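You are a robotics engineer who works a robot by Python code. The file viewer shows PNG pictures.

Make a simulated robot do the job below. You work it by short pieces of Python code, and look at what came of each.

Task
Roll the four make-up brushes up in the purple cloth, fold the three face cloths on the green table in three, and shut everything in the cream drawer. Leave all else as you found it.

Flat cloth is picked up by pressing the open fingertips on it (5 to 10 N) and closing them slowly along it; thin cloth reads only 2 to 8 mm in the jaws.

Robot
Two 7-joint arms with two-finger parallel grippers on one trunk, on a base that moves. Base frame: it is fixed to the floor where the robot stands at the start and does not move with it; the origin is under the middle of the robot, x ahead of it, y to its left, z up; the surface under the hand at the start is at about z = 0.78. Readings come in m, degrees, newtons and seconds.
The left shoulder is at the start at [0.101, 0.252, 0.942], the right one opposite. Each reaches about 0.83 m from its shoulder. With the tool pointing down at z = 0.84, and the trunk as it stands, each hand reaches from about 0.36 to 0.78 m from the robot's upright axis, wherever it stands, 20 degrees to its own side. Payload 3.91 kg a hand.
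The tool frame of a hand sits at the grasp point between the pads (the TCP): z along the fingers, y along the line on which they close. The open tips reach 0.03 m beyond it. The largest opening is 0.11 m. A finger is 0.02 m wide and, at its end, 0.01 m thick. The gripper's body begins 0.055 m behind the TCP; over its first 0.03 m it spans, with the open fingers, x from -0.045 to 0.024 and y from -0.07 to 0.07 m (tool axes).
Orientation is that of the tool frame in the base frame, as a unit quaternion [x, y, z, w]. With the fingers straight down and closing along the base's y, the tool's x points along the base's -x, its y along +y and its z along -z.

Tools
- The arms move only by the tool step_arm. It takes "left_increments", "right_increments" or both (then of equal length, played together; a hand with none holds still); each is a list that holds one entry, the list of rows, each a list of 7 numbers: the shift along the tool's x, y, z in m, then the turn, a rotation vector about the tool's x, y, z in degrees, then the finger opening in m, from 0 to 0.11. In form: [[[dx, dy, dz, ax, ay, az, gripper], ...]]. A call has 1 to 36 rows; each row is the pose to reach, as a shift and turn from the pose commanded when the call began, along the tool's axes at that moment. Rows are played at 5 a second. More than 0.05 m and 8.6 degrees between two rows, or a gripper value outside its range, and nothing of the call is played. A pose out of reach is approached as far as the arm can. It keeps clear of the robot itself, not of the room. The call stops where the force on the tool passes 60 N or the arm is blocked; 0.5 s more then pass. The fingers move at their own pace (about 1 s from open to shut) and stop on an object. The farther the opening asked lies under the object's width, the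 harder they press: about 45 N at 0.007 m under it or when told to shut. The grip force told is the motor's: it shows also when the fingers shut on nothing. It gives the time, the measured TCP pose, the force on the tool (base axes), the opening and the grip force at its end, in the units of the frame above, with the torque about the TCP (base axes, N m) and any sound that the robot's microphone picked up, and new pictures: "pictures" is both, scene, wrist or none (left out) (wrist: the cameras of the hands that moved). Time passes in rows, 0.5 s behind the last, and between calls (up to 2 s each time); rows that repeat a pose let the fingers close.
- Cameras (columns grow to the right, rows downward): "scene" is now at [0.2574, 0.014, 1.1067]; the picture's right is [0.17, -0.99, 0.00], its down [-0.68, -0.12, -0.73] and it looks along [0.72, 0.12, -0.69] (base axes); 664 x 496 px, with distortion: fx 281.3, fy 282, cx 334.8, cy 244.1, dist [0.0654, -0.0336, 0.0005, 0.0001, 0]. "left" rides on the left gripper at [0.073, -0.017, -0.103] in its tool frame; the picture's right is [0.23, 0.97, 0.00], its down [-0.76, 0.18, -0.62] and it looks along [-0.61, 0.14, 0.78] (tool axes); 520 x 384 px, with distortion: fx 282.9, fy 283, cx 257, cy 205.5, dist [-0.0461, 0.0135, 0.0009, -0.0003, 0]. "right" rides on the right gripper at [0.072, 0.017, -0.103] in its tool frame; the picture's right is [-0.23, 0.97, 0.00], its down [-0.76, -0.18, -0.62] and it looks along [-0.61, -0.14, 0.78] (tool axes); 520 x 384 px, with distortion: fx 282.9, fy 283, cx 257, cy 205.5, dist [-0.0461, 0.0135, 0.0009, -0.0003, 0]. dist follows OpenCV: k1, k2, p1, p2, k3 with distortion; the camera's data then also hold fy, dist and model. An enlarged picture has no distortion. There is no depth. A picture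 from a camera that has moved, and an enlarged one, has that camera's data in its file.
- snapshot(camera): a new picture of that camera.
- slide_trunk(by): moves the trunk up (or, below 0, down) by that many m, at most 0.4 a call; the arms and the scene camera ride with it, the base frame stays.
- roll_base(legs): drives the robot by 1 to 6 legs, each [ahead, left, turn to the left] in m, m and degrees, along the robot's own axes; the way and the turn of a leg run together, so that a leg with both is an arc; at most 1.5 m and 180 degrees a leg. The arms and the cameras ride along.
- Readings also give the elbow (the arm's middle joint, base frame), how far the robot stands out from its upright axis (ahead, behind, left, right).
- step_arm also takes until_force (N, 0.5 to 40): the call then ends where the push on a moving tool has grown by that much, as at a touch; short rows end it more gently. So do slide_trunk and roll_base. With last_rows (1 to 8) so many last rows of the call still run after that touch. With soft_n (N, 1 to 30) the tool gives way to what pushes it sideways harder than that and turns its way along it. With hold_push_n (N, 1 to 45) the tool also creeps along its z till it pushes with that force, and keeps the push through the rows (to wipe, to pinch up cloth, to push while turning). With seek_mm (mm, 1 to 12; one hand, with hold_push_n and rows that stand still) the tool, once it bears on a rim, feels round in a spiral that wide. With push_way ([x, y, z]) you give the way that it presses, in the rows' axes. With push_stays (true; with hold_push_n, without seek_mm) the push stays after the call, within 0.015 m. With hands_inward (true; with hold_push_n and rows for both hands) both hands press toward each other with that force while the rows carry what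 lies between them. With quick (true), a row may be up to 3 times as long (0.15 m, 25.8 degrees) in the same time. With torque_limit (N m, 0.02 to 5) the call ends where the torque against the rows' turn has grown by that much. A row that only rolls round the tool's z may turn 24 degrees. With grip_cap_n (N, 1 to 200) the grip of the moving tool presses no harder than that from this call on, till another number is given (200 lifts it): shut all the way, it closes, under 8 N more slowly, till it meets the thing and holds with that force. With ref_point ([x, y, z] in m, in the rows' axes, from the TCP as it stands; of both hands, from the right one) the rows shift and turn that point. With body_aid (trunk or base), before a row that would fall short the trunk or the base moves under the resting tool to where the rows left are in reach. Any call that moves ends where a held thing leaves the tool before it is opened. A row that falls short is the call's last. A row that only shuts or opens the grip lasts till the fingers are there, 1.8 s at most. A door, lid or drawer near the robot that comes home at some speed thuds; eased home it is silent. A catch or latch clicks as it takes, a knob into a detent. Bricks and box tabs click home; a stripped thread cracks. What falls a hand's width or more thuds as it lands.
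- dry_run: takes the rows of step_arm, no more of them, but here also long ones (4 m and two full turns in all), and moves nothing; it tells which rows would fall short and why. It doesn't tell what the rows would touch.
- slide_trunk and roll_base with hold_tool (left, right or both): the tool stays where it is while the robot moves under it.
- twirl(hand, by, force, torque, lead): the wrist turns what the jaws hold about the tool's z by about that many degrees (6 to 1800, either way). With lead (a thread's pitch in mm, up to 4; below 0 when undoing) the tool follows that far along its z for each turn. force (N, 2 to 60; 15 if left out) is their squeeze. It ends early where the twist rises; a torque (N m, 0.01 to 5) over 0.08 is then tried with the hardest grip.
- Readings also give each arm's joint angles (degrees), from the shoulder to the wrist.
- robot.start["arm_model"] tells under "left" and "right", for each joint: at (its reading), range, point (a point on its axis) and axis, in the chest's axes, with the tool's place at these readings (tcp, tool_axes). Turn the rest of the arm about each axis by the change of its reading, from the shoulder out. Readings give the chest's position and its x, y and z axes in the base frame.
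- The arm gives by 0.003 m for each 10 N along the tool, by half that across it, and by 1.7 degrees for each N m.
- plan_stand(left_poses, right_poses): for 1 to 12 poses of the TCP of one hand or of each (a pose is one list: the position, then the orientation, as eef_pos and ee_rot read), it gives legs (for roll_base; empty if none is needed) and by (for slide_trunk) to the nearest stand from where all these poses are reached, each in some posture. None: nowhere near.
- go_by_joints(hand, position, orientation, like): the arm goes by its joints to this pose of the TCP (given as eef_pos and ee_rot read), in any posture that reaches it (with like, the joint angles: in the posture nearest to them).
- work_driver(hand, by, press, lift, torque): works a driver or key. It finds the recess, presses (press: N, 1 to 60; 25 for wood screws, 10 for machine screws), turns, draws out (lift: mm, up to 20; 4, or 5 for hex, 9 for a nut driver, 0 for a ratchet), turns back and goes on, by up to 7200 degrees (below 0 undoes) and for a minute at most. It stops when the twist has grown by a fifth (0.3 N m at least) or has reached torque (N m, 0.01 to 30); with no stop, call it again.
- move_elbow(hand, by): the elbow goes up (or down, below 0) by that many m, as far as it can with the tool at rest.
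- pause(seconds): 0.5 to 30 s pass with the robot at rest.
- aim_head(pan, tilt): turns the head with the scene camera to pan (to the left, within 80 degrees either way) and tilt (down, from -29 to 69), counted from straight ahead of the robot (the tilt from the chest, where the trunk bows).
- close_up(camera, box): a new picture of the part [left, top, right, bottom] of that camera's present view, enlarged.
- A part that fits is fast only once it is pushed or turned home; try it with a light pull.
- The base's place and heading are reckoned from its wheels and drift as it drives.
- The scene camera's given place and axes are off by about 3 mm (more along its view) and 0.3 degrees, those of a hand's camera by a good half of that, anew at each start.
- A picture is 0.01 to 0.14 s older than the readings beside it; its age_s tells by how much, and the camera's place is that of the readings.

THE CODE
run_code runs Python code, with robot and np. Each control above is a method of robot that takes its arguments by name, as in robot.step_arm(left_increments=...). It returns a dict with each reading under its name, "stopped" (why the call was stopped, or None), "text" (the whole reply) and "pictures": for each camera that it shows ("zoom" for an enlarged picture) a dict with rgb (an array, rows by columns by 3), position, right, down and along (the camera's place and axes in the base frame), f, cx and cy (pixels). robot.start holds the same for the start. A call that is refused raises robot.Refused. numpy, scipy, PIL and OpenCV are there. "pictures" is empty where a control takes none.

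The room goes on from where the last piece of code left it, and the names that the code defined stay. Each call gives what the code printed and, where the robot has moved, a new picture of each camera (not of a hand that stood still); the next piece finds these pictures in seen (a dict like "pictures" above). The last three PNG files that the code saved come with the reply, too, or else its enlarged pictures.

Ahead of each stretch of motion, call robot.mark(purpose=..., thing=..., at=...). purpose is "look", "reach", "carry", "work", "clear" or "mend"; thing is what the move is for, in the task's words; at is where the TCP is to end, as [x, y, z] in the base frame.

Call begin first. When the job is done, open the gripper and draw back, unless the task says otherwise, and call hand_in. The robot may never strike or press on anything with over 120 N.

Request:
begin()

```text
The code runs in /workdir/runs/start0.
time_s: 0.0
left_eef_pos: [0.4319, 0.2844, 0.9101]
left_ee_rot: [-0.002, 1.0, 0.001, -0.002]
left_force: [0.0, 0.0, 0.0]
left_wrist_torque: [0.0, 0.0, 0.0]
left_finger_gap: 0.11
left_finger_force: 0.0
left_joint angles: [155.3, 62.0, -91.0, 120.8, 112.6, -102.6, 61.5]
left_elbow: [0.2651, 0.5321, 1.0218]
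right_eef_pos: [0.5496, -0.116, 0.9202]
right_ee_rot: [0.001, 1.0, -0.003, 0.004]
right_force: [0.0, 0.0, 0.0]
right_wrist_torque: [0.0, 0.0, 0.0]
right_finger_gap: 0.11
right_finger_force: 0.0
right_joint angles: [151.9, 26.6, -93.3, 89.4, 110.0, -97.2, 63.5]
right_elbow: [0.388, -0.3742, 1.0611]
trunk travel left (down, up): [-0.201, 0.313]
robot x, y, heading: [0.0028, -0.0036, -0.3]
stands out: [0.6, 0.32, 0.6, 0.44]
chest position: [0.0856, 0.0001, 0.9539]
chest axes: [[0.7781, 0.0, -0.6282], [0.0, 1.0, 0.0], [0.6282, 0.0, 0.7781]]
head pan, tilt: [9.7, 43.3]
at 0 s; pictures: scene, right, left
```

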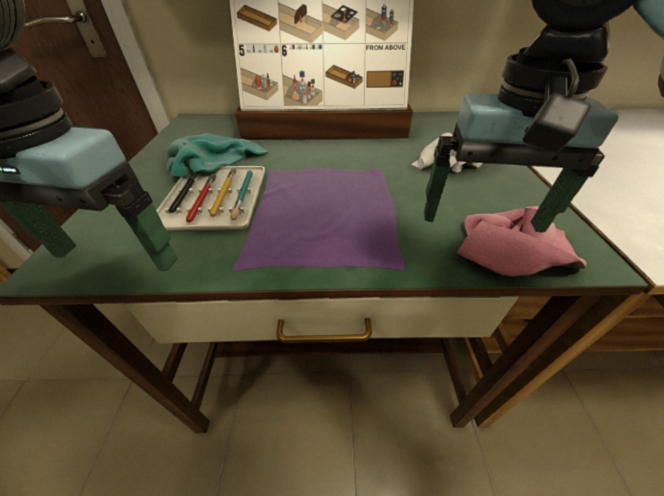

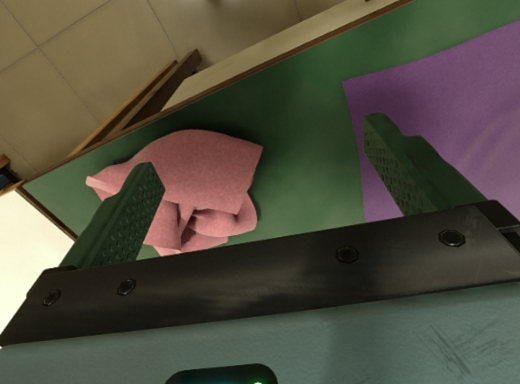

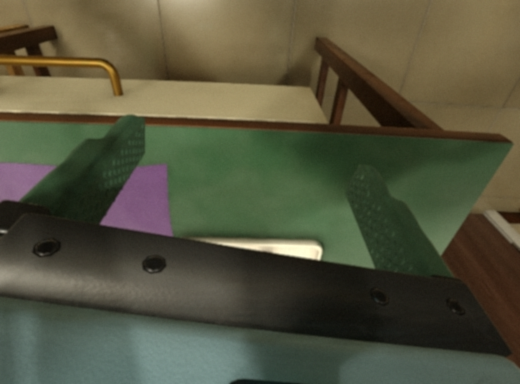

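```python
import numpy as np, cv2, json
from PIL import Image
print(robot.start.keys())
print({k:(v if k!='rgb' else v.shape) for k,v in robot.start['pictures']['scene'].items()})
print(robot.start['arm_model'])
r=robot.close_up(camera='scene',box=[140,110,300,240]); Image.fromarray(r['pictures']['zoom']['rgb']).save('a.png')
print({k:(v if k!='rgb' else v.shape) for k,v in r['pictures']['zoom'].items()})
r=robot.close_up(camera='scene',box=[400,110,620,290]); Image.fromarray(r['pictures']['zoom']['rgb']).save('b.png')
r=robot.close_up(camera='scene',box=[220,0,430,150]); Image.fromarray(r['pictures']['zoom']['rgb']).save('c.png')
```

```text
dict_keys(['stopped', 'text', 'time_s', 'left_eef_pos', 'left_ee_rot', 'left_force', 'left_wrist_torque', 'left_finger_gap', 'left_finger_force', 'left_joint angles', 'left_elbow', 'right_eef_pos', 'right_ee_rot', 'right_force', 'right_wrist_torque', 'right_finger_gap', 'right_finger_force', 'right_joint angles', 'right_elbow', 'trunk travel left (down, up)', 'robot x, y, heading', 'stands out', 'chest position', 'chest axes', 'head pan, tilt', 'pictures', 'arm_model'])
{'position': array([0.2574, 0.014 , 1.1067]), 'right': array([ 0.1692, -0.9856,  0.    ]), 'down': array([-0.6759, -0.116 , -0.7278]), 'along': array([ 0.7173,  0.1231, -0.6858]), 'f': 281.3, 'cx': 334.8, 'cy': 244.1, 'fy': 282.0, 'dist': array([ 0.0654, -0.0336,  0.0005,  0.0001,  0.    ]), 'model': 'radial', 'age_s': 0.105, 'rgb': (496, 664, 3)}
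{'left': {'at': [155.34, 61.96, -91.04, 120.83, 112.59, -102.62, 61.47], 'range': [[-66.0, 170.0], [-23.0, 147.0], [-147.0, 147.0], [2.0, 144.0], [-164.0, 164.0], [-115.0, 115.0], [-172.0, 172.0]], 'point': [[0.02, 0.182, 0.0], [0.02, 0.252, 0.0], [0.0396, 0.3401, 0.0427], [0.0968, 0.5316, 0.166], [0.1304, 0.463, 0.2348], [0.1784, 0.2842, 0.3315], [0.2128, 0.2842, 0.2886]], 'axis': [[0.0, -1.0, 0.0], [-0.9088, 0.0, 0.4172], [-0.1962, -0.8826, -0.4273], [0.9019, 0.0086, -0.4318], [-0.2298, 0.856, -0.4631], [-0.684, -0.4805, -0.5488], [-0.6254, -0.001, 0.7803]], 'slides': [False, False, False, False, False, False, False], 'tcp': [0.2972, 0.2844, 0.1832], 'tool_axes': [[-0.7803, -0.0033, -0.6254], [-0.0032, 1.0, -0.0013], [0.6254, 0.001, -0.7803]]}, 'right': {'at': [151.92, 26.61, -93.31, 89.44, 109.98, -97.23, 63.51], 'range': [[-66.0, 170.0], [-23.0, 147.0], [-147.0, 147.0], [2.0, 144.0], [-164.0, 164.0], [-115.0, 115.0], [-172.0, 172.0]], 'point': [[0.02, -0.182, 0.0], [0.02, -0.252, 0.0], [0.062, -0.2967, 0.0788], [0.1679, -0.3743, 0.2735], [0.2066, -0.3007, 0.334], [0.262, -0.1152, 0.4123], [0.2969, -0.1155, 0.3698]], 'axis': [[0.0, -1.0, 0.0], [0.8823, 0.0, -0.4707], [0.4208, -0.448, 0.7888], [-0.8686, 0.0516, 0.4927], [0.2656, 0.8881, 0.3752], [0.6899, -0.4469, 0.5695], [0.6347, -0.005, -0.7728]], 'slides': [False, False, False, False, False, False, False], 'tcp': [0.3826, -0.1161, 0.2655], 'tool_axes': [[-0.7728, 0.0009, -0.6347], [0.0038, 1.0, -0.0033], [0.6347, -0.005, -0.7728]]}}
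{'position': array([0.2574, 0.014 , 1.1067]), 'right': array([ 0.1692, -0.9856,  0.    ]), 'down': array([-0.6759, -0.116 , -0.7278]), 'along': array([ 0.7173,  0.1231, -0.6858]), 'f': 1094.6, 'cx': 769.5, 'cy': 513.8, 'age_s': 0.105, 'rgb': (498, 664, 3)}
at 0 s; pictures: a.png, b.png, c.png
```

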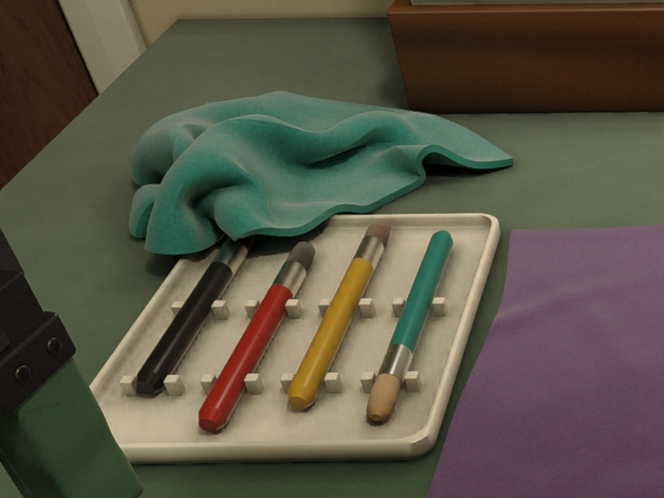

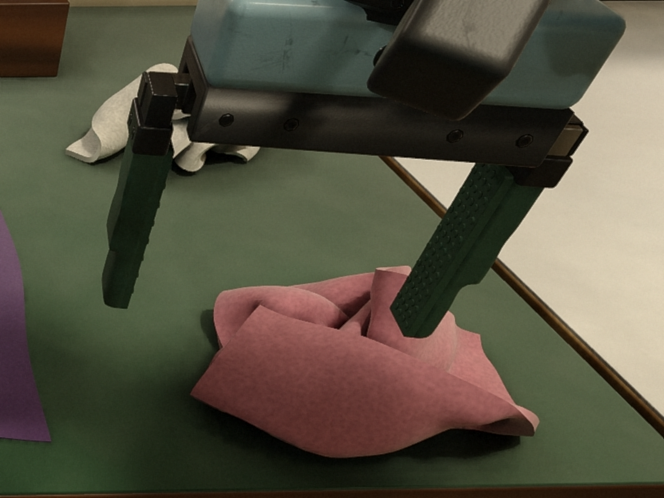

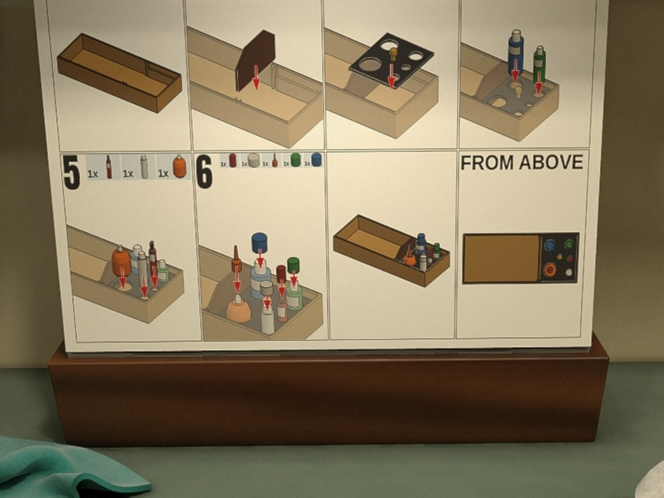

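```python
from scipy.spatial.transform import Rotation as R
def Kof(c):
    return np.array([[c['f'],0,c['cx']],[0,c.get('fy',c['f']),c['cy']],[0,0,1.]])
def Dof(c):
    d=c.get('dist',None)
    return np.zeros(5) if d is None else np.array(d,float)
def Rof(c):
    M=np.array([c['right'],c['down'],c['along']],float)
    u,s,vt=np.linalg.svd(M); return u@vt
def ray(c,uv):
    p=cv2.undistortPoints(np.array(uv,float).reshape(-1,1,2),Kof(c),Dof(c)).reshape(-1,2)
    d=np.c_[p,np.ones(len(p))]@Rof(c)
    return d/np.linalg.norm(d,axis=1)[:,None]
def hit(c,uv,z):
    d=ray(c,uv); o=np.array(c['position'])
    t=(z-o[2])/d[:,2]
    P=o+d*t[:,None]
    return P[0] if np.ndim(uv)==1 else P
def proj(c,P):
    P=np.array(P,float).reshape(-1,3)
    q=(P-np.array(c['position']))@Rof(c).T
    x=q[:,0]/q[:,2]; y=q[:,1]/q[:,2]
    k1,k2,p1,p2,k3=Dof(c); r2=x*x+y*y
    f=1+k1*r2+k2*r2*r2+k3*r2**3
    xd=x*f+2*p1*x*y+p2*(r2+2*x*x); yd=y*f+p1*(r2+2*y*y)+2*p2*x*y
    K=Kof(c)
    out=np.c_[K[0,0]*xd+K[0,2],K[1,1]*yd+K[1,2]]
    out[(q[:,2]<=0.01)|(r2>3.0)]=-1000
    return out
def tri(views):
    A=np.zeros((3,3));b=np.zeros(3)
    for c,uv in views:
        d=ray(c,uv)[0];o=np.array(c['position']);M=np.eye(3)-np.outer(d,d);A+=M;b+=M@o
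    P=np.linalg.solve(A,b)
    res=[np.linalg.norm(np.cross(P-np.array(c['position']),ray(c,uv)[0])) for c,uv in views]
    return P,np.round(res,4)
def ortho(c,z,xr,yr,res=0.001,grid=0.05,name=None):
    # rows: x decreasing downward; columns: y decreasing to right
    xs=np.arange(xr[1],xr[0],-res); ys=np.arange(yr[1],yr[0],-res)
    X,Y=np.meshgrid(xs,ys,indexing='ij')
    uv=proj(c,np.c_[X.ravel(),Y.ravel(),np.full(X.size,z)]).astype(np.float32)
    im=cv2.remap(np.ascontiguousarray(c['rgb']),uv[:,0].reshape(X.shape),uv[:,1].reshape(X.shape),cv2.INTER_CUBIC)
    if grid:
        ov=im.copy()
        for x in np.arange(np.ceil(xr[0]/grid)*grid,xr[1],grid):
            r_=int(round((xr[1]-x)/res)); cv2.line(ov,(0,r_),(im.shape[1],r_),(255,255,255),1)
        for y in np.arange(np.ceil(yr[0]/grid)*grid,yr[1],grid):
            c_=int(round((yr[1]-y)/res)); cv2.line(ov,(c_,0),(c_,im.shape[0]),(255,255,255),1)
        im=cv2.addWeighted(ov,0.25,im,0.75,0)
        for x in np.arange(np.ceil(xr[0]/grid)*grid,xr[1],grid):
            r_=int(round((xr[1]-x)/res)); cv2.putText(im,'%.2f'%x,(2,r_-2),cv2.FONT_HERSHEY_SIMPLEX,0.38,(255,255,0),1,cv2.LINE_AA)
        for y in np.arange(np.ceil(yr[0]/grid)*grid,yr[1],grid):
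            c_=int(round((yr[1]-y)/res)); cv2.putText(im,'%.2f'%y,(c_+2,im.shape[0]-4),cv2.FONT_HERSHEY_SIMPLEX,0.38,(255,255,0),1,cv2.LINE_AA)
    if name: Image.fromarray(im).save(name)
    return im
S0=robot.start['pictures']['scene'];L0=robot.start['pictures']['left'];R0=robot.start['pictures']['right']
ortho(S0,0.78,(0.38,1.05),(-0.55,0.7),0.001,name='a.png')
print(tri([(S0,(404.5,269.5)),(R0,(343,81))]))
print(tri([(S0,(234,270)),(L0,(167,166))]))
print(tri([(S0,(457,251)),(R0,(263,147))]))
for uv in [(0,297),(648,286),(179,114),(404.5,269.5),(234,270),(268,169),(383,170)]:
    print(uv,hit(S0,uv,0.78).round(3))
```

```text
(array([ 0.5569131 , -0.04447632,  0.78205894]), array([0.0029, 0.0029]))
(array([0.51402462, 0.21453489, 0.78037971]), array([0.0015, 0.0015]))
(array([ 0.58952684, -0.11894229,  0.80316704]), array([0.0027, 0.0027]))
(0, 297) [0.416 0.511 0.78 ]
(648, 286) [ 0.589 -0.382  0.78 ]
(179, 114) [1.108 0.662 0.78 ]
(404.5, 269.5) [ 0.561 -0.043  0.78 ]
(234, 270) [0.516 0.215 0.78 ]
(268, 169) [0.824 0.27  0.78 ]
(383, 170) [0.866 0.004 0.78 ]
at 0 s; pictures: a.png
```

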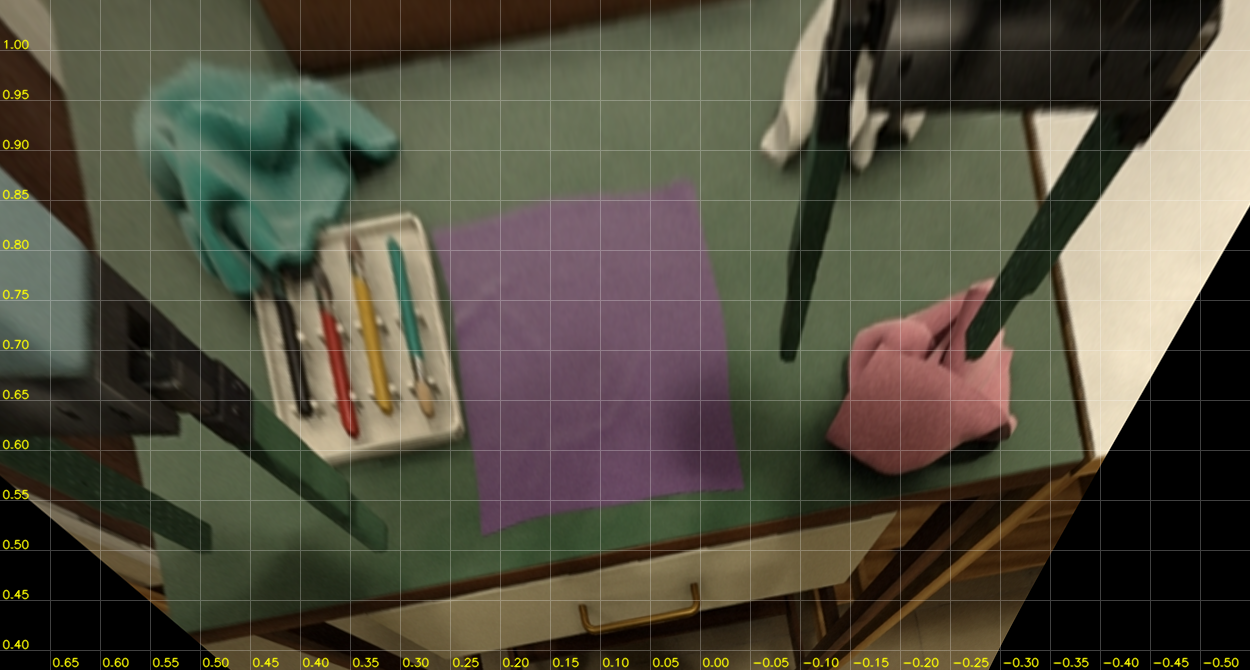

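```python
import time
def zoom(cam,box,name=None):
    c=robot.close_up(camera=cam,box=[int(b) for b in box])['pictures']['zoom']
    if name: Image.fromarray(c['rgb']).save(name)
    return c
Z1=zoom('scene',[100,270,560,470],'a.png')
Z2=zoom('scene',[150,155,270,240],'b.png')
Z3=zoom('right',[70,110,290,275],'c.png')
```

```text
at 0 s; pictures: a.png, b.png, c.png
```

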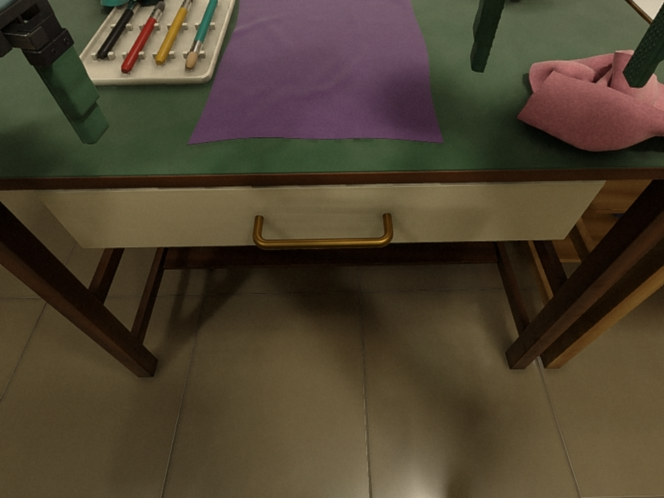

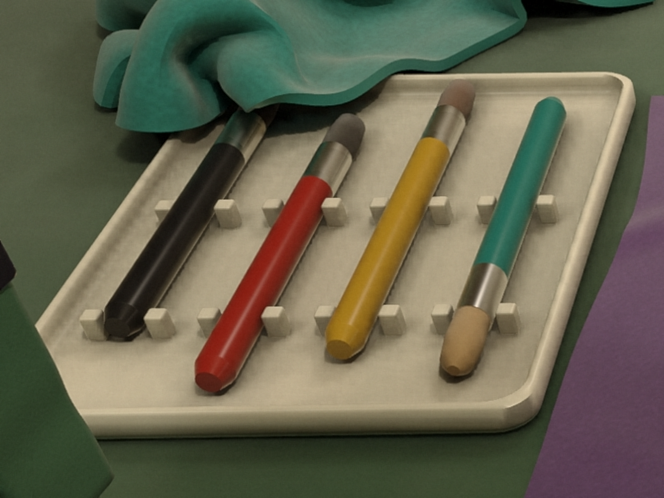

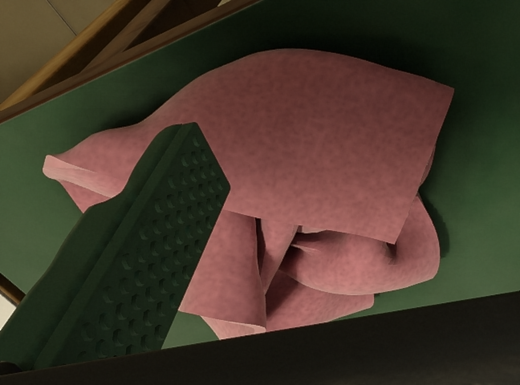

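```python
A=hit(S0,(0,297),0.78);B=hit(S0,(648,286),0.78)
th=np.arctan2(B[0]-A[0],A[1]-B[1]); print(np.degrees(th))
O=(A+B)/2
def toT0(P):
    P=np.array(P,float);d=P-np.array([O[0],O[1],0]);c,s=np.cos(th),np.sin(th)
    return np.stack([d[...,0]*c+d[...,1]*s,-d[...,0]*s+d[...,1]*c,d[...,2]],-1).round(4)
print('feet',toT0(hit(Z1,(146,376),0)),toT0(hit(Z1,(521,368),0)))
print('robot',toT0([0,0,0]))
# handle base left, left camera sees it
P,e=tri([(Z1,(259,219)),(L0,(118,93))]);print('handle root',toT0(P),e)
P,e=tri([(Z1,(258,241)),(L0,(109,66))]);print('handle corner',toT0(P),e)
P,e=tri([(Z1,(83,247)),(L0,(309,87))]);print('front bottom left',toT0(P),e)
P,e=tri([(Z1,(154,376)),(L0,(317,39))]);print('foot',toT0(P),e)
for n,a,b in [('black',(121,328),(268,100)),('red',(208,382),(350,117)),('yellow',(340,350),(460,82)),('teal',(458,368),(553,100))]:
    pa,pb=hit(Z2,a,0.793),hit(Z2,b,0.793);print(n,toT0(pa),toT0(pb),np.linalg.norm(pa-pb))
print('dia',np.linalg.norm(hit(Z2,(246,280),0.793)-hit(Z2,(283,280),0.793)))
print('pegs',[toT0(hit(Z2,p,0.795)) for p in [(443,308),(510,308),(487,200),(547,200)]])
AM=robot.start['arm_model']
def fk_chest(side,q):
    m=AM[side];Rm=np.eye(3);t=np.zeros(3);pts=[];axs=[]
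    for i in range(7):
        p=np.array(m['point'][i]);a=np.array(m['axis'][i]);a=a/np.linalg.norm(a)
        pts.append(Rm@p+t);axs.append(Rm@a)
        Ri=R.from_rotvec(a*np.radians(q[i]-m['at'][i])).as_matrix()
        t=t+Rm@(p-Ri@p);Rm=Rm@Ri
    return Rm@np.array(m['tcp'])+t,Rm@np.array(m['tool_axes']).T,np.array(pts),np.array(axs)
for s in ['left','right']:
    p,M,pts,axs=fk_chest(s,robot.start[s+'_joint angles'])
    C=np.array(robot.start['chest axes']).T;c0=np.array(robot.start['chest position'])
    print(s,(C@p+c0).round(4),(pts@C.T+c0).round(3))
print(robot.start['text'])
```

```text
10.965580834362726
feet [0.0287 0.4322 0.    ] [ 0.0262 -0.4312  0.    ]
robot [-0.5059  0.0323  0.    ]
handle root [-0.0039  0.0792  0.7034] [0.0014 0.0014]
handle corner [-0.031   0.0771  0.7047] [0.0017 0.0017]
front bottom left [-0.0021  0.2942  0.6469] [0.0016 0.0016]
foot [ 0.0269  0.4199 -0.0091] [0.0045 0.0045]
black [0.1755 0.2837 0.793 ] [0.3244 0.2842 0.793 ] 0.14886179691829898
red [0.1467 0.2455 0.793 ] [0.3104 0.2482 0.793 ] 0.16376621909648154
yellow [0.1622 0.209  0.793 ] [0.3373 0.2121 0.793 ] 0.17507347044300445
teal [0.1521 0.169  0.793 ] [0.322  0.1722 0.793 ] 0.16992981987958972
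dia 0.012497523784920039
pegs [array([0.1815, 0.1804, 0.795 ]), array([0.1811, 0.1584, 0.795 ]), array([0.2467, 0.1807, 0.795 ]), array([0.2463, 0.1592, 0.795 ])]
left [0.432  0.2846 0.9098] [[0.101 0.182 0.941]
 [0.101 0.252 0.941]
 [0.143 0.34  0.962]
 [0.265 0.532 1.022]
 [0.335 0.463 1.055]
 [0.433 0.285 1.1  ]
 [0.433 0.285 1.045]]
right [ 0.5502 -0.1158  0.9201] [[ 0.101 -0.182  0.941]
 [ 0.101 -0.252  0.941]
 [ 0.183 -0.297  0.976]
 [ 0.388 -0.374  1.061]
 [ 0.456 -0.301  1.084]
 [ 0.549 -0.115  1.11 ]
 [ 0.549 -0.115  1.055]]
time_s: 0.0
left_eef_pos: [0.4319, 0.2844, 0.9101]
left_ee_rot: [-0.002, 1.0, 0.001, -0.002]
left_force: [0.0, 0.0, 0.0]
left_wrist_torque: [0.0, 0.0, 0.0]
left_finger_gap: 0.11
left_finger_force: 0.0
left_joint angles: [155.3, 62.0, -91.0, 120.8, 112.6, -102.6, 61.5]
left_elbow: [0.2651, 0.5321, 1.0218]
right_eef_pos: [0.5496, -0.116, 0.9202]
right_ee_rot: [0.001, 1.0, -0.003, 0.004]
right_force: [0.0, 0.0, 0.0]
right_wrist_torque: [0.0, 0.0, 0.0]
right_finger_gap: 0.11
right_finger_force: 0.0
right_joint angles: [151.9, 26.6, -93.3, 89.4, 110.0, -97.2, 63.5]
right_elbow: [0.388, -0.3742, 1.0611]
trunk travel left (down, up): [-0.201, 0.313]
robot x, y, heading: [0.0028, -0.0036, -0.3]
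stands out: [0.6, 0.32, 0.6, 0.44]
chest position: [0.0856, 0.0001, 0.9539]
chest axes: [[0.7781, 0.0, -0.6282], [0.0, 1.0, 0.0], [0.6282, 0.0, 0.7781]]
head pan, tilt: [9.7, 43.3]
at 0 s; pictures: none, as the robot has not moved
```

```python
from scipy.optimize import least_squares
def tool_R(yaw=0,pitch=0,roll=0):
    """table-frame orientation: start from fingers down, x=-u; yaw about z; then pitch about v (+: fingers point forward, body near robot); then roll about u (+: fingers point to +v)"""
    R0_=np.array([[-1,0,0],[0,1,0],[0,0,-1.]])
    return R.from_euler('x',roll,degrees=True).as_matrix()@R.from_euler('y',-pitch,degrees=True).as_matrix()@R.from_euler('z',yaw,degrees=True).as_matrix()@R0_
def ik(side,p,M,c0,C,q0):
    pc=C.T@(np.array(p)-c0);Mc=C.T@M
    rg=np.array(AM[side]['range'])
    def f(q):
        pp,MM,pts,_=fk_chest(side,q)
        return np.r_[(pp-pc)*100,R.from_matrix(Mc.T@MM).as_rotvec()*20,(q-q0)*0.0005]
    s=least_squares(f,np.clip(q0,rg[:,0]+2.1,rg[:,1]-2.1),bounds=(rg[:,0]+2,rg[:,1]-2),x_scale=30,max_nfev=60)
    e=f(s.x);pts=fk_chest(side,s.x)[2]@C.T+c0
    return s.x,np.linalg.norm(e[:3])/100,np.degrees(np.linalg.norm(e[3:6])/20),pts
C=np.array(robot.start['chest axes']).T;c0=np.array(robot.start['chest position'])
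q0=np.array(robot.start['left_joint angles'])
tests=[('brush',(0.22,0.28,0.815),(0,0,0)),('place',(0.27,0.01,0.815),(-90,0,0)),('edge',(0.34,0.09,0.81),(-90,0,0)),('t-25',(0.27,0.07,0.81),(-90,-25,0)),('t50',(0.2,0.07,0.81),(-90,50,0)),('n-25',(0.1,0.07,0.81),(-90,-25,0)),('n50',(0.05,0.07,0.81),(-90,50,0)),('near',(0.03,0.13,0.81),(-90,0,0)),('teal',(0.42,0.25,0.81),(0,15,0)),('high',(0.2,0.13,1.10),(-90,0,0))]
for ub in [-0.42,-0.36,-0.30]:
    print('base',ub)
    for n,p,o in tests:
        q,ep,er,pts=ik('left',np.array(p)-[ub,0,0],tool_R(*o),c0,C,q0)
        print('  ',n,q.round(0),round(ep,3),round(er,1),'elbow',pts[3].round(2))
```

```text
base -0.42
   brush [141.  39. -99.  75.  99. -91.  36.] 0.0 0.0 elbow [0.37 0.44 0.99]
   place [136. -12. -97.  22. 101. -94. -56.] 0.0 0.0 elbow [0.42 0.15 0.98]
   edge [132.  -9. -63.  11.  64. -92. -71.] 0.02 5.5 elbow [0.42 0.17 0.97]
   t-25 [ 133.  -10.  -89.   11.   99. -110.  -67.] 0.029 7.5 elbow [0.42 0.17 0.97]
   t50 [ 140.   25. -105.  110.   45.  -77.    6.] 0.0 0.0 elbow [0.41 0.37 1.  ]
   n-25 [ 131.   18.  -86.   79.  114. -106.  -24.] 0.0 0.0 elbow [0.43 0.32 0.96]
   n50 [ 142.   23. -103.  138.   47.  -97.   26.] 0.0 0.0 elbow [0.41 0.36 1.01]
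   near [140.  37. -91. 120. 100. -90.  -8.] 0.0 0.0 elbow [0.38 0.43 0.99]
   teal [133.   5. -97.  11.  96. -71.   6.] 0.027 6.9 elbow [0.43 0.25 0.96]
   high [ 168.    4. -109.   33.  125. -113.  -60.] 0.003 1.4 elbow [0.37 0.25 1.14]
base -0.36
   brush [142.  47. -98.  93.  99. -91.  45.] 0.0 0.0 elbow [0.34 0.48 0.99]
   place [138.   4. -94.  60.  99. -92. -35.] 0.0 0.0 elbow [0.43 0.25 0.99]
   edge [132.   4. -82.  39.  86. -97. -54.] 0.0 0.0 elbow [0.43 0.24 0.96]
   t-25 [ 134.   -4.  -97.   26.  112. -113.  -57.] 0.0 0.0 elbow [0.43 0.2  0.97]
   t50 [ 139.   26. -102.  122.   44.  -87.   11.] 0.0 0.0 elbow [0.41 0.37 0.99]
   n-25 [ 130.   23.  -85.   95.  116. -102.  -14.] 0.0 0.0 elbow [0.42 0.35 0.95]
   n50 [ 168.    6. -118.  142.   63.  -82.   50.] 0.013 3.0 elbow [0.37 0.26 1.14]
   near [140.  39. -90. 131. 101. -90.   2.] 0.0 0.0 elbow [0.37 0.44 1.  ]
   teal [ 136.   15. -100.   32.   97.  -77.   17.] 0.0 0.0 elbow [0.43 0.31 0.98]
   high [ 168.   17.  -94.   60.  120. -113.  -42.] 0.003 1.4 elbow [0.36 0.32 1.15]
base -0.3
   brush [144.  55. -98. 108.  99. -91.  53.] 0.0 0.0 elbow [0.31 0.51 0.99]
   place [139.  11. -93.  79. 100. -91. -22.] 0.0 0.0 elbow [0.43 0.28 1.  ]
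   edge [136.  16. -91.  67.  96. -93. -38.] 0.0 0.0 elbow [0.43 0.31 0.98]
   t-25 [ 132.   11.  -88.   62.  112. -109.  -35.] 0.0 0.0 elbow [0.43 0.29 0.96]
   t50 [ 140.   25. -102.  133.   45.  -94.   20.] 0.0 0.0 elbow [0.41 0.37 1.  ]
   n-25 [130.  26. -84. 109. 118. -98.  -4.] 0.0 0.0 elbow [0.41 0.37 0.95]
   n50 [ 168.   -4. -110.  142.   76.  -89.   58.] 0.031 8.2 elbow [0.36 0.2  1.14]
   near [141.  38. -87. 142. 103. -89.  14.] 0.0 0.0 elbow [0.37 0.44 1.  ]
   teal [ 139.   31. -100.   65.   91.  -77.   35.] 0.0 0.0 elbow [0.4  0.4  0.99]
   high [ 168.   24.  -87.   77.  123. -113.  -29.] 0.005 1.8 elbow [0.35 0.36 1.14]
at 0 s; pictures: none, as the robot has not moved
```

```python
robot.mark(purpose="reach",thing="make-up brushes",at=[0.43,0.28,1.05])
r=robot.slide_trunk(by=0.14)
print(r['text'])
```

```text
time_s: 2.3
left_eef_pos: [0.4325, 0.2843, 1.0492]
left_ee_rot: [-0.002, 1.0, 0.001, -0.002]
left_force: [0.5, 0.4, 0.1]
left_wrist_torque: [-0.06, 0.06, 0.01]
left_finger_gap: 0.11
left_finger_force: 0.0
left_joint angles: [124.2, 56.4, -63.7, 115.2, 104.9, -115.2, 62.7]
left_elbow: [0.2801, 0.5138, 1.102]
right_eef_pos: [0.5506, -0.1162, 1.0597]
right_ee_rot: [0.0, 1.0, -0.003, 0.003]
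right_force: [0.1, -0.1, 0.1]
right_wrist_torque: [0.01, 0.0, -0.01]
right_finger_gap: 0.11
right_finger_force: 0.0
right_joint angles: [126.5, 21.2, -67.3, 81.9, 91.1, -115.2, 61.8]
right_elbow: [0.3919, -0.347, 1.1189]
trunk travel left (down, up): [-0.341, 0.173]
robot x, y, heading: [0.0029, -0.0036, -0.3]
stands out: [0.6, 0.31, 0.59, 0.42]
chest position: [0.0577, 0.0001, 1.0885]
chest axes: [[0.8548, 0.0, -0.519], [0.0, 1.0, 0.0], [0.519, 0.0, 0.8548]]
head pan, tilt: [9.7, 43.3]
at 2 s; pictures: scene, right, left
```

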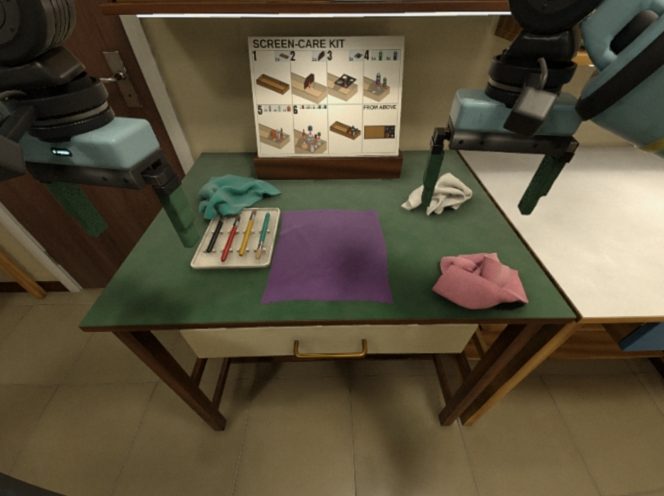

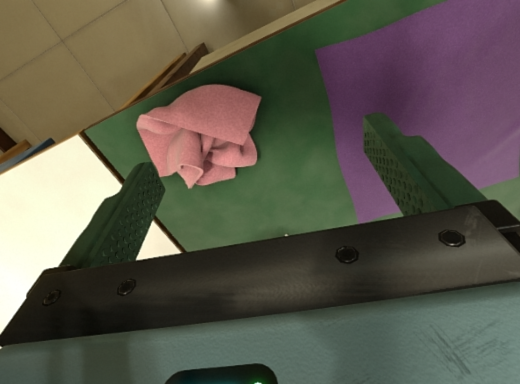

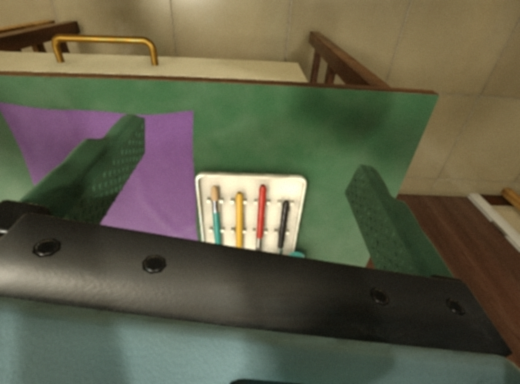

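```python
S1=seen['scene'];L1=seen['left'];R1=seen['right'];ST1=r
ZW1=zoom('scene',[392,155,482,222],'a.png')
ZP1=zoom('right',[115,75,285,200],'b.png')
ZT1=zoom('scene',[185,160,290,238],'c.png')
ZP1s=zoom('scene',[420,235,540,325])
ZB1=zoom('left',[180,160,320,264])
print(S1['position'],S1['along'])
for p in [(80,327),(580,318)]: print(toT0(hit(S1,p,0.78)))
print(tri([(S0,(0,297)),(S1,(80,327))]))
print(tri([(S0,(648,286)),(S1,(580,318)),(R1,(82,133))]))
print(tri([(S1,(80,327)),(L1,(437,95))]))
```

```text
[0.2159 0.014  1.2523] [ 0.7172  0.1231 -0.6859]
[2.000e-04 4.634e-01 7.800e-01]
[-0.0008 -0.46    0.78  ]
(array([0.42444638, 0.5405444 , 0.7604357 ]), array([0.0013, 0.0013]))
(array([ 0.58808425, -0.3856687 ,  0.78140415]), array([0.0039, 0.0003, 0.0038]))
(array([0.41513694, 0.52264727, 0.77779363]), array([0.001, 0.001]))
at 2 s; pictures: a.png, b.png, c.png
```

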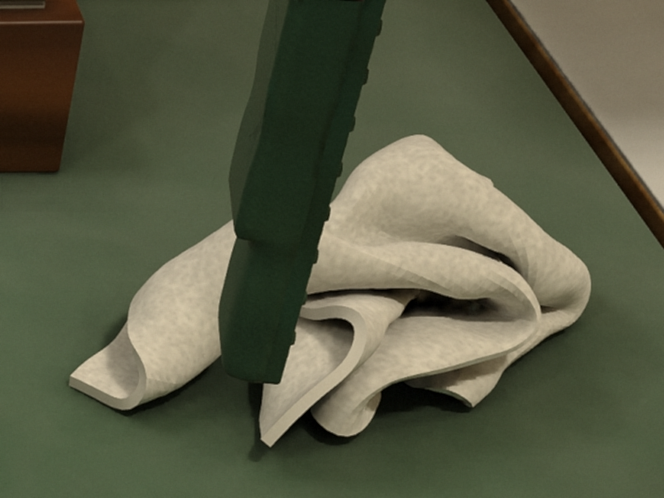

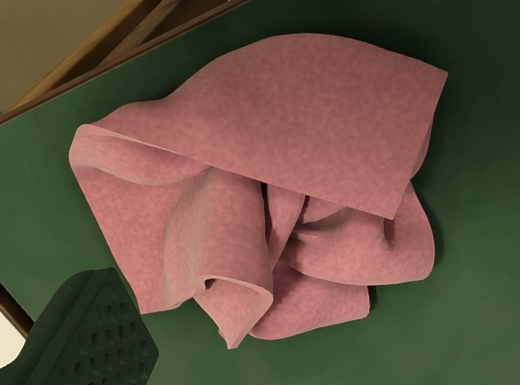

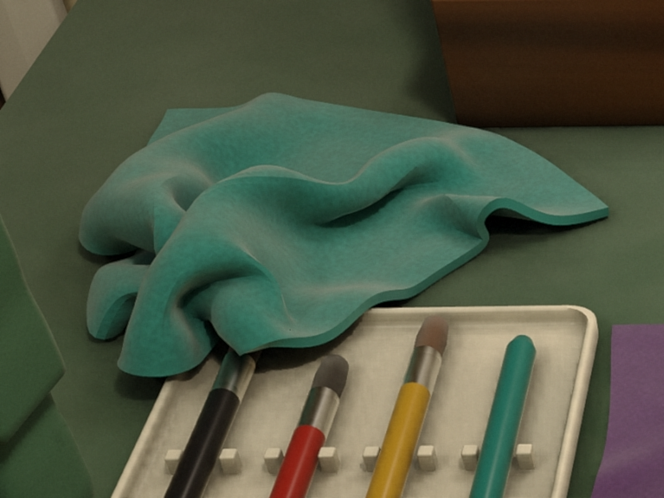

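```python
robot.mark(purpose="reach",thing="make-up brushes",at=[0.55,0.36,1.05])
r=robot.roll_base(legs=[[0.178,-0.015,11.0]])
print(r['text'])
r=robot.aim_head(pan=0,tilt=55)
print(r['text'])
print({k:v for k,v in r['pictures']['scene'].items() if k!='rgb'})
```

```text
time_s: 4.2
left_eef_pos: [0.5513, 0.3605, 1.0497]
left_ee_rot: [-0.094, 0.996, 0.001, -0.002]
left_force: [-0.1, 0.5, 0.1]
left_wrist_torque: [-0.07, -0.02, 0.0]
left_finger_gap: 0.11
left_finger_force: 0.0
left_joint angles: [124.3, 56.4, -63.7, 115.2, 105.0, -115.3, 62.7]
left_elbow: [0.3589, 0.5581, 1.103]
right_eef_pos: [0.7409, -0.0113, 1.0599]
right_ee_rot: [-0.092, 0.996, -0.002, 0.004]
right_force: [0.2, 0.2, 0.4]
right_wrist_torque: [-0.02, 0.02, 0.0]
right_finger_gap: 0.11
right_finger_force: 0.0
right_joint angles: [126.5, 21.3, -67.2, 82.1, 91.1, -115.2, 61.9]
right_elbow: [0.628, -0.2671, 1.119]
trunk travel left (down, up): [-0.342, 0.172]
robot x, y, heading: [0.1761, -0.0001, 10.7]
stands out: [0.6, 0.31, 0.59, 0.42]
chest position: [0.2354, 0.0117, 1.0886]
chest axes: [[0.8398, 0.1581, -0.5193], [-0.185, 0.9827, -0.0001], [0.5104, 0.0961, 0.8546]]
head pan, tilt: [9.7, 43.3]
time_s: 5.3
left_eef_pos: [0.5511, 0.3605, 1.0501]
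left_ee_rot: [-0.094, 0.996, 0.001, -0.001]
left_force: [-0.5, 0.1, 0.1]
left_wrist_torque: [-0.03, -0.07, 0.0]
left_finger_gap: 0.11
left_finger_force: 0.0
left_joint angles: [124.3, 56.4, -63.7, 115.2, 105.0, -115.3, 62.7]
left_elbow: [0.3589, 0.5581, 1.103]
right_eef_pos: [0.7408, -0.0114, 1.0603]
right_ee_rot: [-0.092, 0.996, -0.002, 0.004]
right_force: [0.3, 0.2, -0.1]
right_wrist_torque: [-0.03, 0.03, 0.0]
right_finger_gap: 0.11
right_finger_force: 0.1
right_joint angles: [126.5, 21.3, -67.2, 82.1, 91.1, -115.2, 61.9]
right_elbow: [0.6291, -0.2671, 1.119]
trunk travel left (down, up): [-0.342, 0.172]
robot x, y, heading: [0.1765, 0.0, 10.7]
stands out: [0.6, 0.31, 0.59, 0.42]
chest position: [0.2353, 0.0116, 1.0886]
chest axes: [[0.8401, 0.1583, -0.5188], [-0.1852, 0.9827, 0.0], [0.5099, 0.0961, 0.8549]]
head pan, tilt: [0.1, 54.9]
{'position': array([0.3818, 0.0393, 1.2366]), 'right': array([ 0.1875, -0.9823,  0.    ]), 'down': array([-0.8039, -0.1534, -0.5747]), 'along': array([ 0.5645,  0.1078, -0.8184]), 'f': 281.3, 'cx': 334.8, 'cy': 244.1, 'fy': 282.0, 'dist': array([ 0.0654, -0.0336,  0.0005,  0.0001,  0.    ]), 'model': 'radial', 'age_s': 0.099}
at 5 s; pictures: scene, right, left
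```

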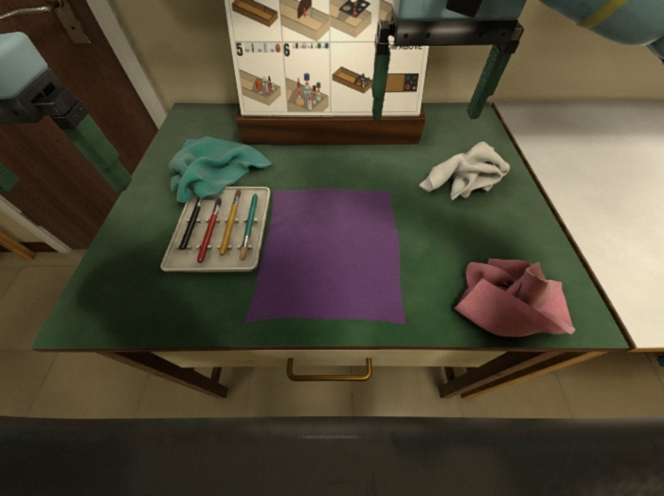

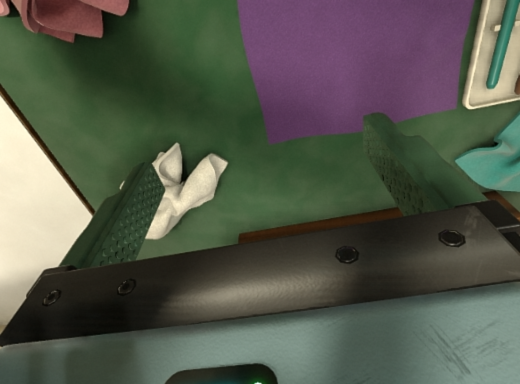

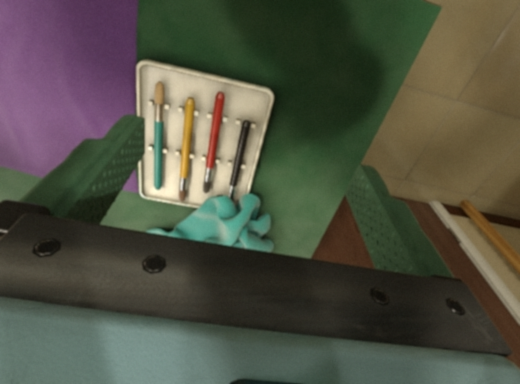

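```python
S2=seen['scene'];L2=seen['left'];R2=seen['right'];LAST=r
A=hit(S2,(32,348.5),0.78);B=hit(S2,(630,348),0.78)
th=np.arctan2(B[0]-A[0],A[1]-B[1]); O=(A+B)/2; O[2]=0
print(np.degrees(th),O,np.linalg.norm(A-B))
TF={'R':R.from_euler('z',th).as_matrix(),'O':O.copy()}
def toT(P): return (np.array(P,float)-TF['O'])@TF['R']
def toB(P): return np.array(P,float)@TF['R'].T+TF['O']
def camT(c):
    d=dict(c);d['position']=toT(c['position'])
    for k in ['right','down','along']: d[k]=np.array(c[k])@TF['R']
    return d
def zoomT(cam,box,name=None): return camT(zoom(cam,box,name))
def snapT(cam): return camT(robot.snapshot(camera=cam)['pictures'][cam])
np.set_printoptions(precision=4,suppress=True,linewidth=160)
ZBs=zoomT('scene',[150,175,290,280],'a.png')
ZBl=zoomT('left',[100,50,320,214],'b.png')
ortho(camT(S2),0.781,(-0.05,0.62),(-0.5,0.5),0.001,name='c.png');
```

```text
10.863618270118206 [0.50414158 0.06869472 0.        ] 0.9198231665274463
at 5 s; pictures: a.png, b.png, c.png
```

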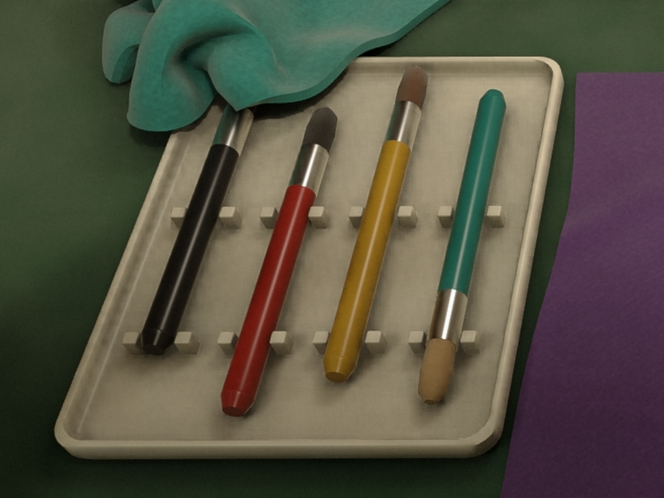

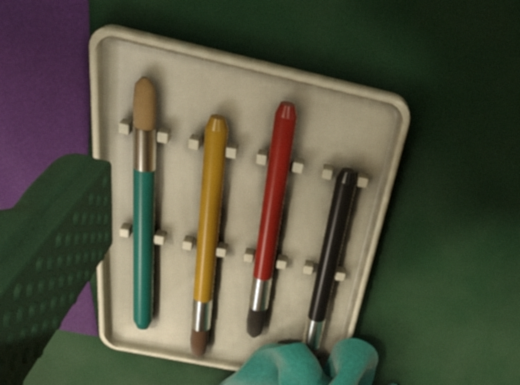

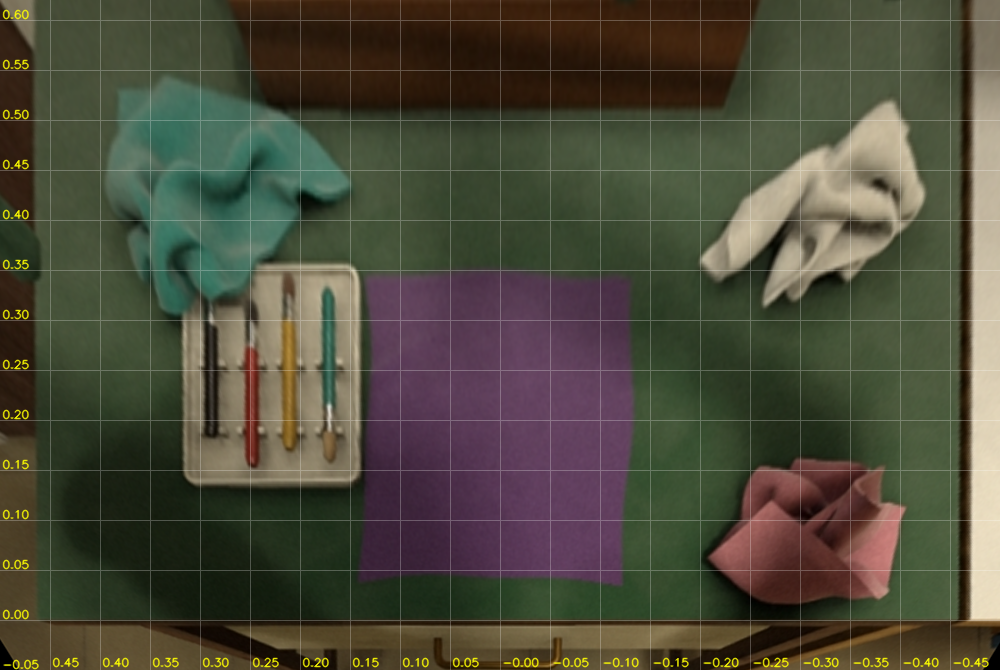

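```python
BR={}
for n,a,b,a2,b2 in [('teal',(432,400),(494,90),(145,78),(143,328)),('yellow',(336,377),(417,67),(218,116),(199,355)),('red',(233,412),(325,108),(287,102),(253,337)),('black',(154,349),(226,147),(348,170),(318,320))]:
    p,e=tri([(ZBs,a),(ZBl,a2)]);q,e2=tri([(ZBs,b),(ZBl,b2)]);print(n,p,e,q,e2,np.linalg.norm(p-q));BR[n]=(p,q)
for a,b in [((417,337),(124,128)),((469,337),(163,136)),((445,211),(125,232)),((495,211),(160,238))]: print('peg',tri([(ZBs,a),(ZBl,b)]))
print('purple corner',tri([(ZBs,(577,73)),(ZBl,(60,328))]))
from scipy.interpolate import PchipInterpolator,CubicHermiteSpline
def pose_T(r,s):
    return toT(r[s+'_eef_pos']),TF['R'].T@R.from_quat(r[s+'_ee_rot']).as_matrix()
def angles(M):
    Q=M@np.diag([-1,1,-1.]); a=R.from_matrix(Q).as_euler('zyx',degrees=True)  # extrinsic z, y, x
    return np.array([a[0],-a[1],a[2]])
CMD={}
def sync(r,sides=('left','right'),keep_g=True):
    for s in sides:
        p,M=pose_T(r,s);g=CMD[s][6] if (s in CMD and keep_g) else r[s+'_finger_gap']
        CMD[s]=np.r_[p,angles(M),g]
sync(LAST,keep_g=False);print(CMD)
def traj(s0,wps,v=0.16,w=32,times=None):
    """wps: list of 7-vectors (u,v,z,yaw,pitch,roll,g); returns knots"""
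    K=[np.array(s0,float)]+[np.array(x,float) for x in wps]
    dt=[]
    for i in range(1,len(K)):
        d=np.linalg.norm(K[i][:3]-K[i-1][:3]);a=np.degrees(R.from_matrix(tool_R(*K[i-1][3:6]).T@tool_R(*K[i][3:6])).magnitude())
        t=max(d/v,a/w,0.2)
        if i==1 or i==len(K)-1: t+=0.2
        dt.append(t)
    return np.array(K),np.array(dt)
def sample(K,dt,n):
    t=np.r_[0,np.cumsum(dt)]
    D=PchipInterpolator(t,K).derivative()(t) if len(K)>2 else np.zeros_like(K)
    D[0]=0;D[-1]=0
    return CubicHermiteSpline(t,K,D)(np.linspace(0,t[-1],n+1))[1:]
def rows_of(s0,X):
    p0=s0[:3];M0=tool_R(*s0[3:6]);out=[]
    for x in X:
        M=tool_R(*x[3:6])
        out.append([float(a) for a in np.r_[M0.T@(x[:3]-p0),R.from_matrix(M0.T@M).as_rotvec(degrees=True),np.clip(x[6],0,0.11)]])
    return out
def ok_steps(s0,X):
    Y=np.vstack([s0,X])
    for a,b in zip(Y[:-1],Y[1:]):
        if np.linalg.norm(a[:3]-b[:3])>0.048: return False
        if np.degrees(R.from_matrix(tool_R(*a[3:6]).T@tool_R(*b[3:6])).magnitude())>8.3: return False
    return True
def plan(left=None,right=None,v=0.16,w=32,dts=None,hold=0):
    W={s:x for s,x in (('left',left),('right',right)) if x is not None}
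    Ks={s:traj(CMD[s],W[s],v,w) for s in W}
    if dts is not None: Ks={s:(Ks[s][0],np.array(dts,float)) for s in W}
    elif len(W)==2 and len(left)==len(right):
        d=np.maximum(Ks['left'][1],Ks['right'][1]);Ks={s:(Ks[s][0],d) for s in W}
    n=max(1,int(np.ceil(max(Ks[s][1].sum() for s in W)*5-1e-6)))
    while True:
        X={s:sample(*Ks[s],n) for s in W}
        if all(ok_steps(CMD[s],X[s]) for s in W): break
        n+=1
    if hold: X={s:np.vstack([X[s]]+[X[s][-1]]*hold) for s in X}
    return X
def show(r,sides=('left','right')):
    for s in sides:
        p,M=pose_T(r,s)
        print(s,'p',p,'ang',angles(M).round(1),'F',(np.array(r[s+'_force'])@TF['R']).round(1),'gap',r[s+'_finger_gap'],'gf',r[s+'_finger_force'],'q',np.round(r[s+'_joint angles']).astype(int))
    extra=[l for l in r['text'].split('\n') if not any(l.startswith(k) for k in ('time_s','left_','right_','trunk travel','robot x','stands','chest','head pan'))]
    print('t',r['time_s'],'stopped:',r['stopped'],extra)
def play(X,verbose=True,**kw):
    global LAST
    n=len(next(iter(X.values())));i=0
    while i<n:
        j=min(n,i+36)
        r=robot.step_arm(**{s+'_increments':[rows_of(CMD[s],X[s][i:j])] for s in X},**kw);LAST=r
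        for s in X:
            CMD[s]=X[s][j-1].copy()
            p,M=pose_T(r,s)
            if r['stopped'] or 'hold_push_n' in kw or 'soft_n' in kw:
                F=np.array(r[s+'_force'])@TF['R']
                CMD[s][:3]=p
                if np.degrees(R.from_matrix(M.T@tool_R(*CMD[s][3:6])).magnitude())>1.5: CMD[s][3:6]=angles(M)
            elif np.linalg.norm(p-CMD[s][:3])>0.003: print('!! off',s,p-CMD[s][:3])
        if r['stopped']: break
        i=j
    if verbose: show(r,tuple(X))
    return r
def move(left=None,right=None,v=0.16,w=32,dts=None,hold=0,**kw):
    return play(plan(left,right,v,w,dts,hold),**kw)
def dry(left=None,right=None,v=0.16,w=32,dts=None):
    X=plan(left,right,v,w,dts);n=len(next(iter(X.values())))
    idx=np.unique(np.linspace(0,n-1,min(n,36)).round().astype(int))
    r=robot.dry_run(**{s+'_increments':[rows_of(CMD[s],X[s][idx])] for s in X})
    print(n,'rows;',r['text']);return r
def mark(purpose,thing,at): robot.mark(purpose=purpose,thing=thing,at=[float(a) for a in toB(np.array(at[:3],float)).round(3)])
dry(left=[[0.22,0.17,0.86,0,0,0,0.028],[0.22,0.17,0.816,0,0,0,0.028],[0.22,0.17,0.87,0,0,0,0.0],[0.27,0.005,0.85,-90,0,0,0],[0.27,0.005,0.815,-90,0,0,0],[0.345,0.08,0.81,-90,0,0,0],[0.27,0.07,0.81,-90,-25,0,0],[0.22,0.07,0.81,-90,50,0,0],[0.1,0.07,0.81,-90,-25,0,0],[0.05,0.07,0.81,-90,50,0,0]]);
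```

```text
teal [0.1487 0.165  0.793 ] [0.0026 0.0026] [0.3129 0.1665 0.7949] [0.0035 0.0035] 0.164196151852199
yellow [0.1592 0.2043 0.7938] [0.0023 0.0023] [0.3284 0.2048 0.7942] [0.0036 0.0036] 0.16921614276889674
red [0.1429 0.2398 0.7948] [0.002 0.002] [0.3013 0.2403 0.7966] [0.0026 0.0026] 0.15842266102929176
black [0.1723 0.2793 0.7945] [0.0021 0.0021] [0.2805 0.2809 0.793 ] [0.003 0.003] 0.10818726079654087
peg (array([0.1628, 0.1642, 0.8214]), array([0.001, 0.001]))
peg (array([0.1928, 0.1667, 0.7654]), array([0.0068, 0.0068]))
peg (array([0.2222, 0.1644, 0.8227]), array([0., 0.]))
peg (array([0.2633, 0.1667, 0.7637]), array([0.0068, 0.0068]))
purple corner (array([0.3033, 0.1226, 0.8183]), array([0.0009, 0.0009]))
{'left': array([ 0.1011,  0.2777,  1.0501, -0.0808, -0.1031,  0.1249,  0.11  ]), 'right': array([ 0.2173, -0.1233,  1.0603, -0.3098,  0.4338, -0.2727,  0.11  ])}
82 rows; every row is in reach
at 5 s; pictures: scene
```

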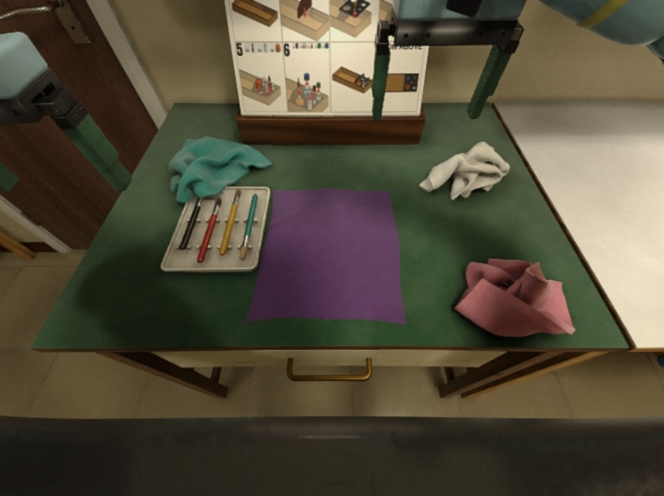

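```python
mark('reach','teal make-up brush',[0.222,0.166,0.85])
r=move(left=[[0.21,0.175,0.90,0,0,0,0.04],[0.222,0.166,0.85,0,0,0,0.028]],right=[[0.24,-0.22,1.0,70,0,0,0.06],[0.26,-0.24,0.95,90,0,0,0.04]],dts=[1.8,0.8])
Za=zoomT('scene',[190,150,320,270],'a.png')
Zb=zoomT('left',[130,20,390,220],'b.png')
```

```text
left p [0.2215 0.1656 0.8499] ang [-0.2 -0.1  0.2] F [-0.2  0.1 -0.3] gap 0.029 gf 0.0 q [116  34 -89  92  85 -89  58]
right p [ 0.2601 -0.2405  0.9497] ang [90.3 -0.2  0. ] F [0.3 0.  0.1] gap 0.0417 gf 0.1 q [126  37 -86  82  93 -97 -45]
t 9.1 stopped: None ["left joints allow a turn about the tool's z of: [230.0, -110.0]", "right joints allow a turn about the tool's z of: [220.0, -120.0]"]
at 9 s; pictures: scene, right, left, a.png, b.png
```

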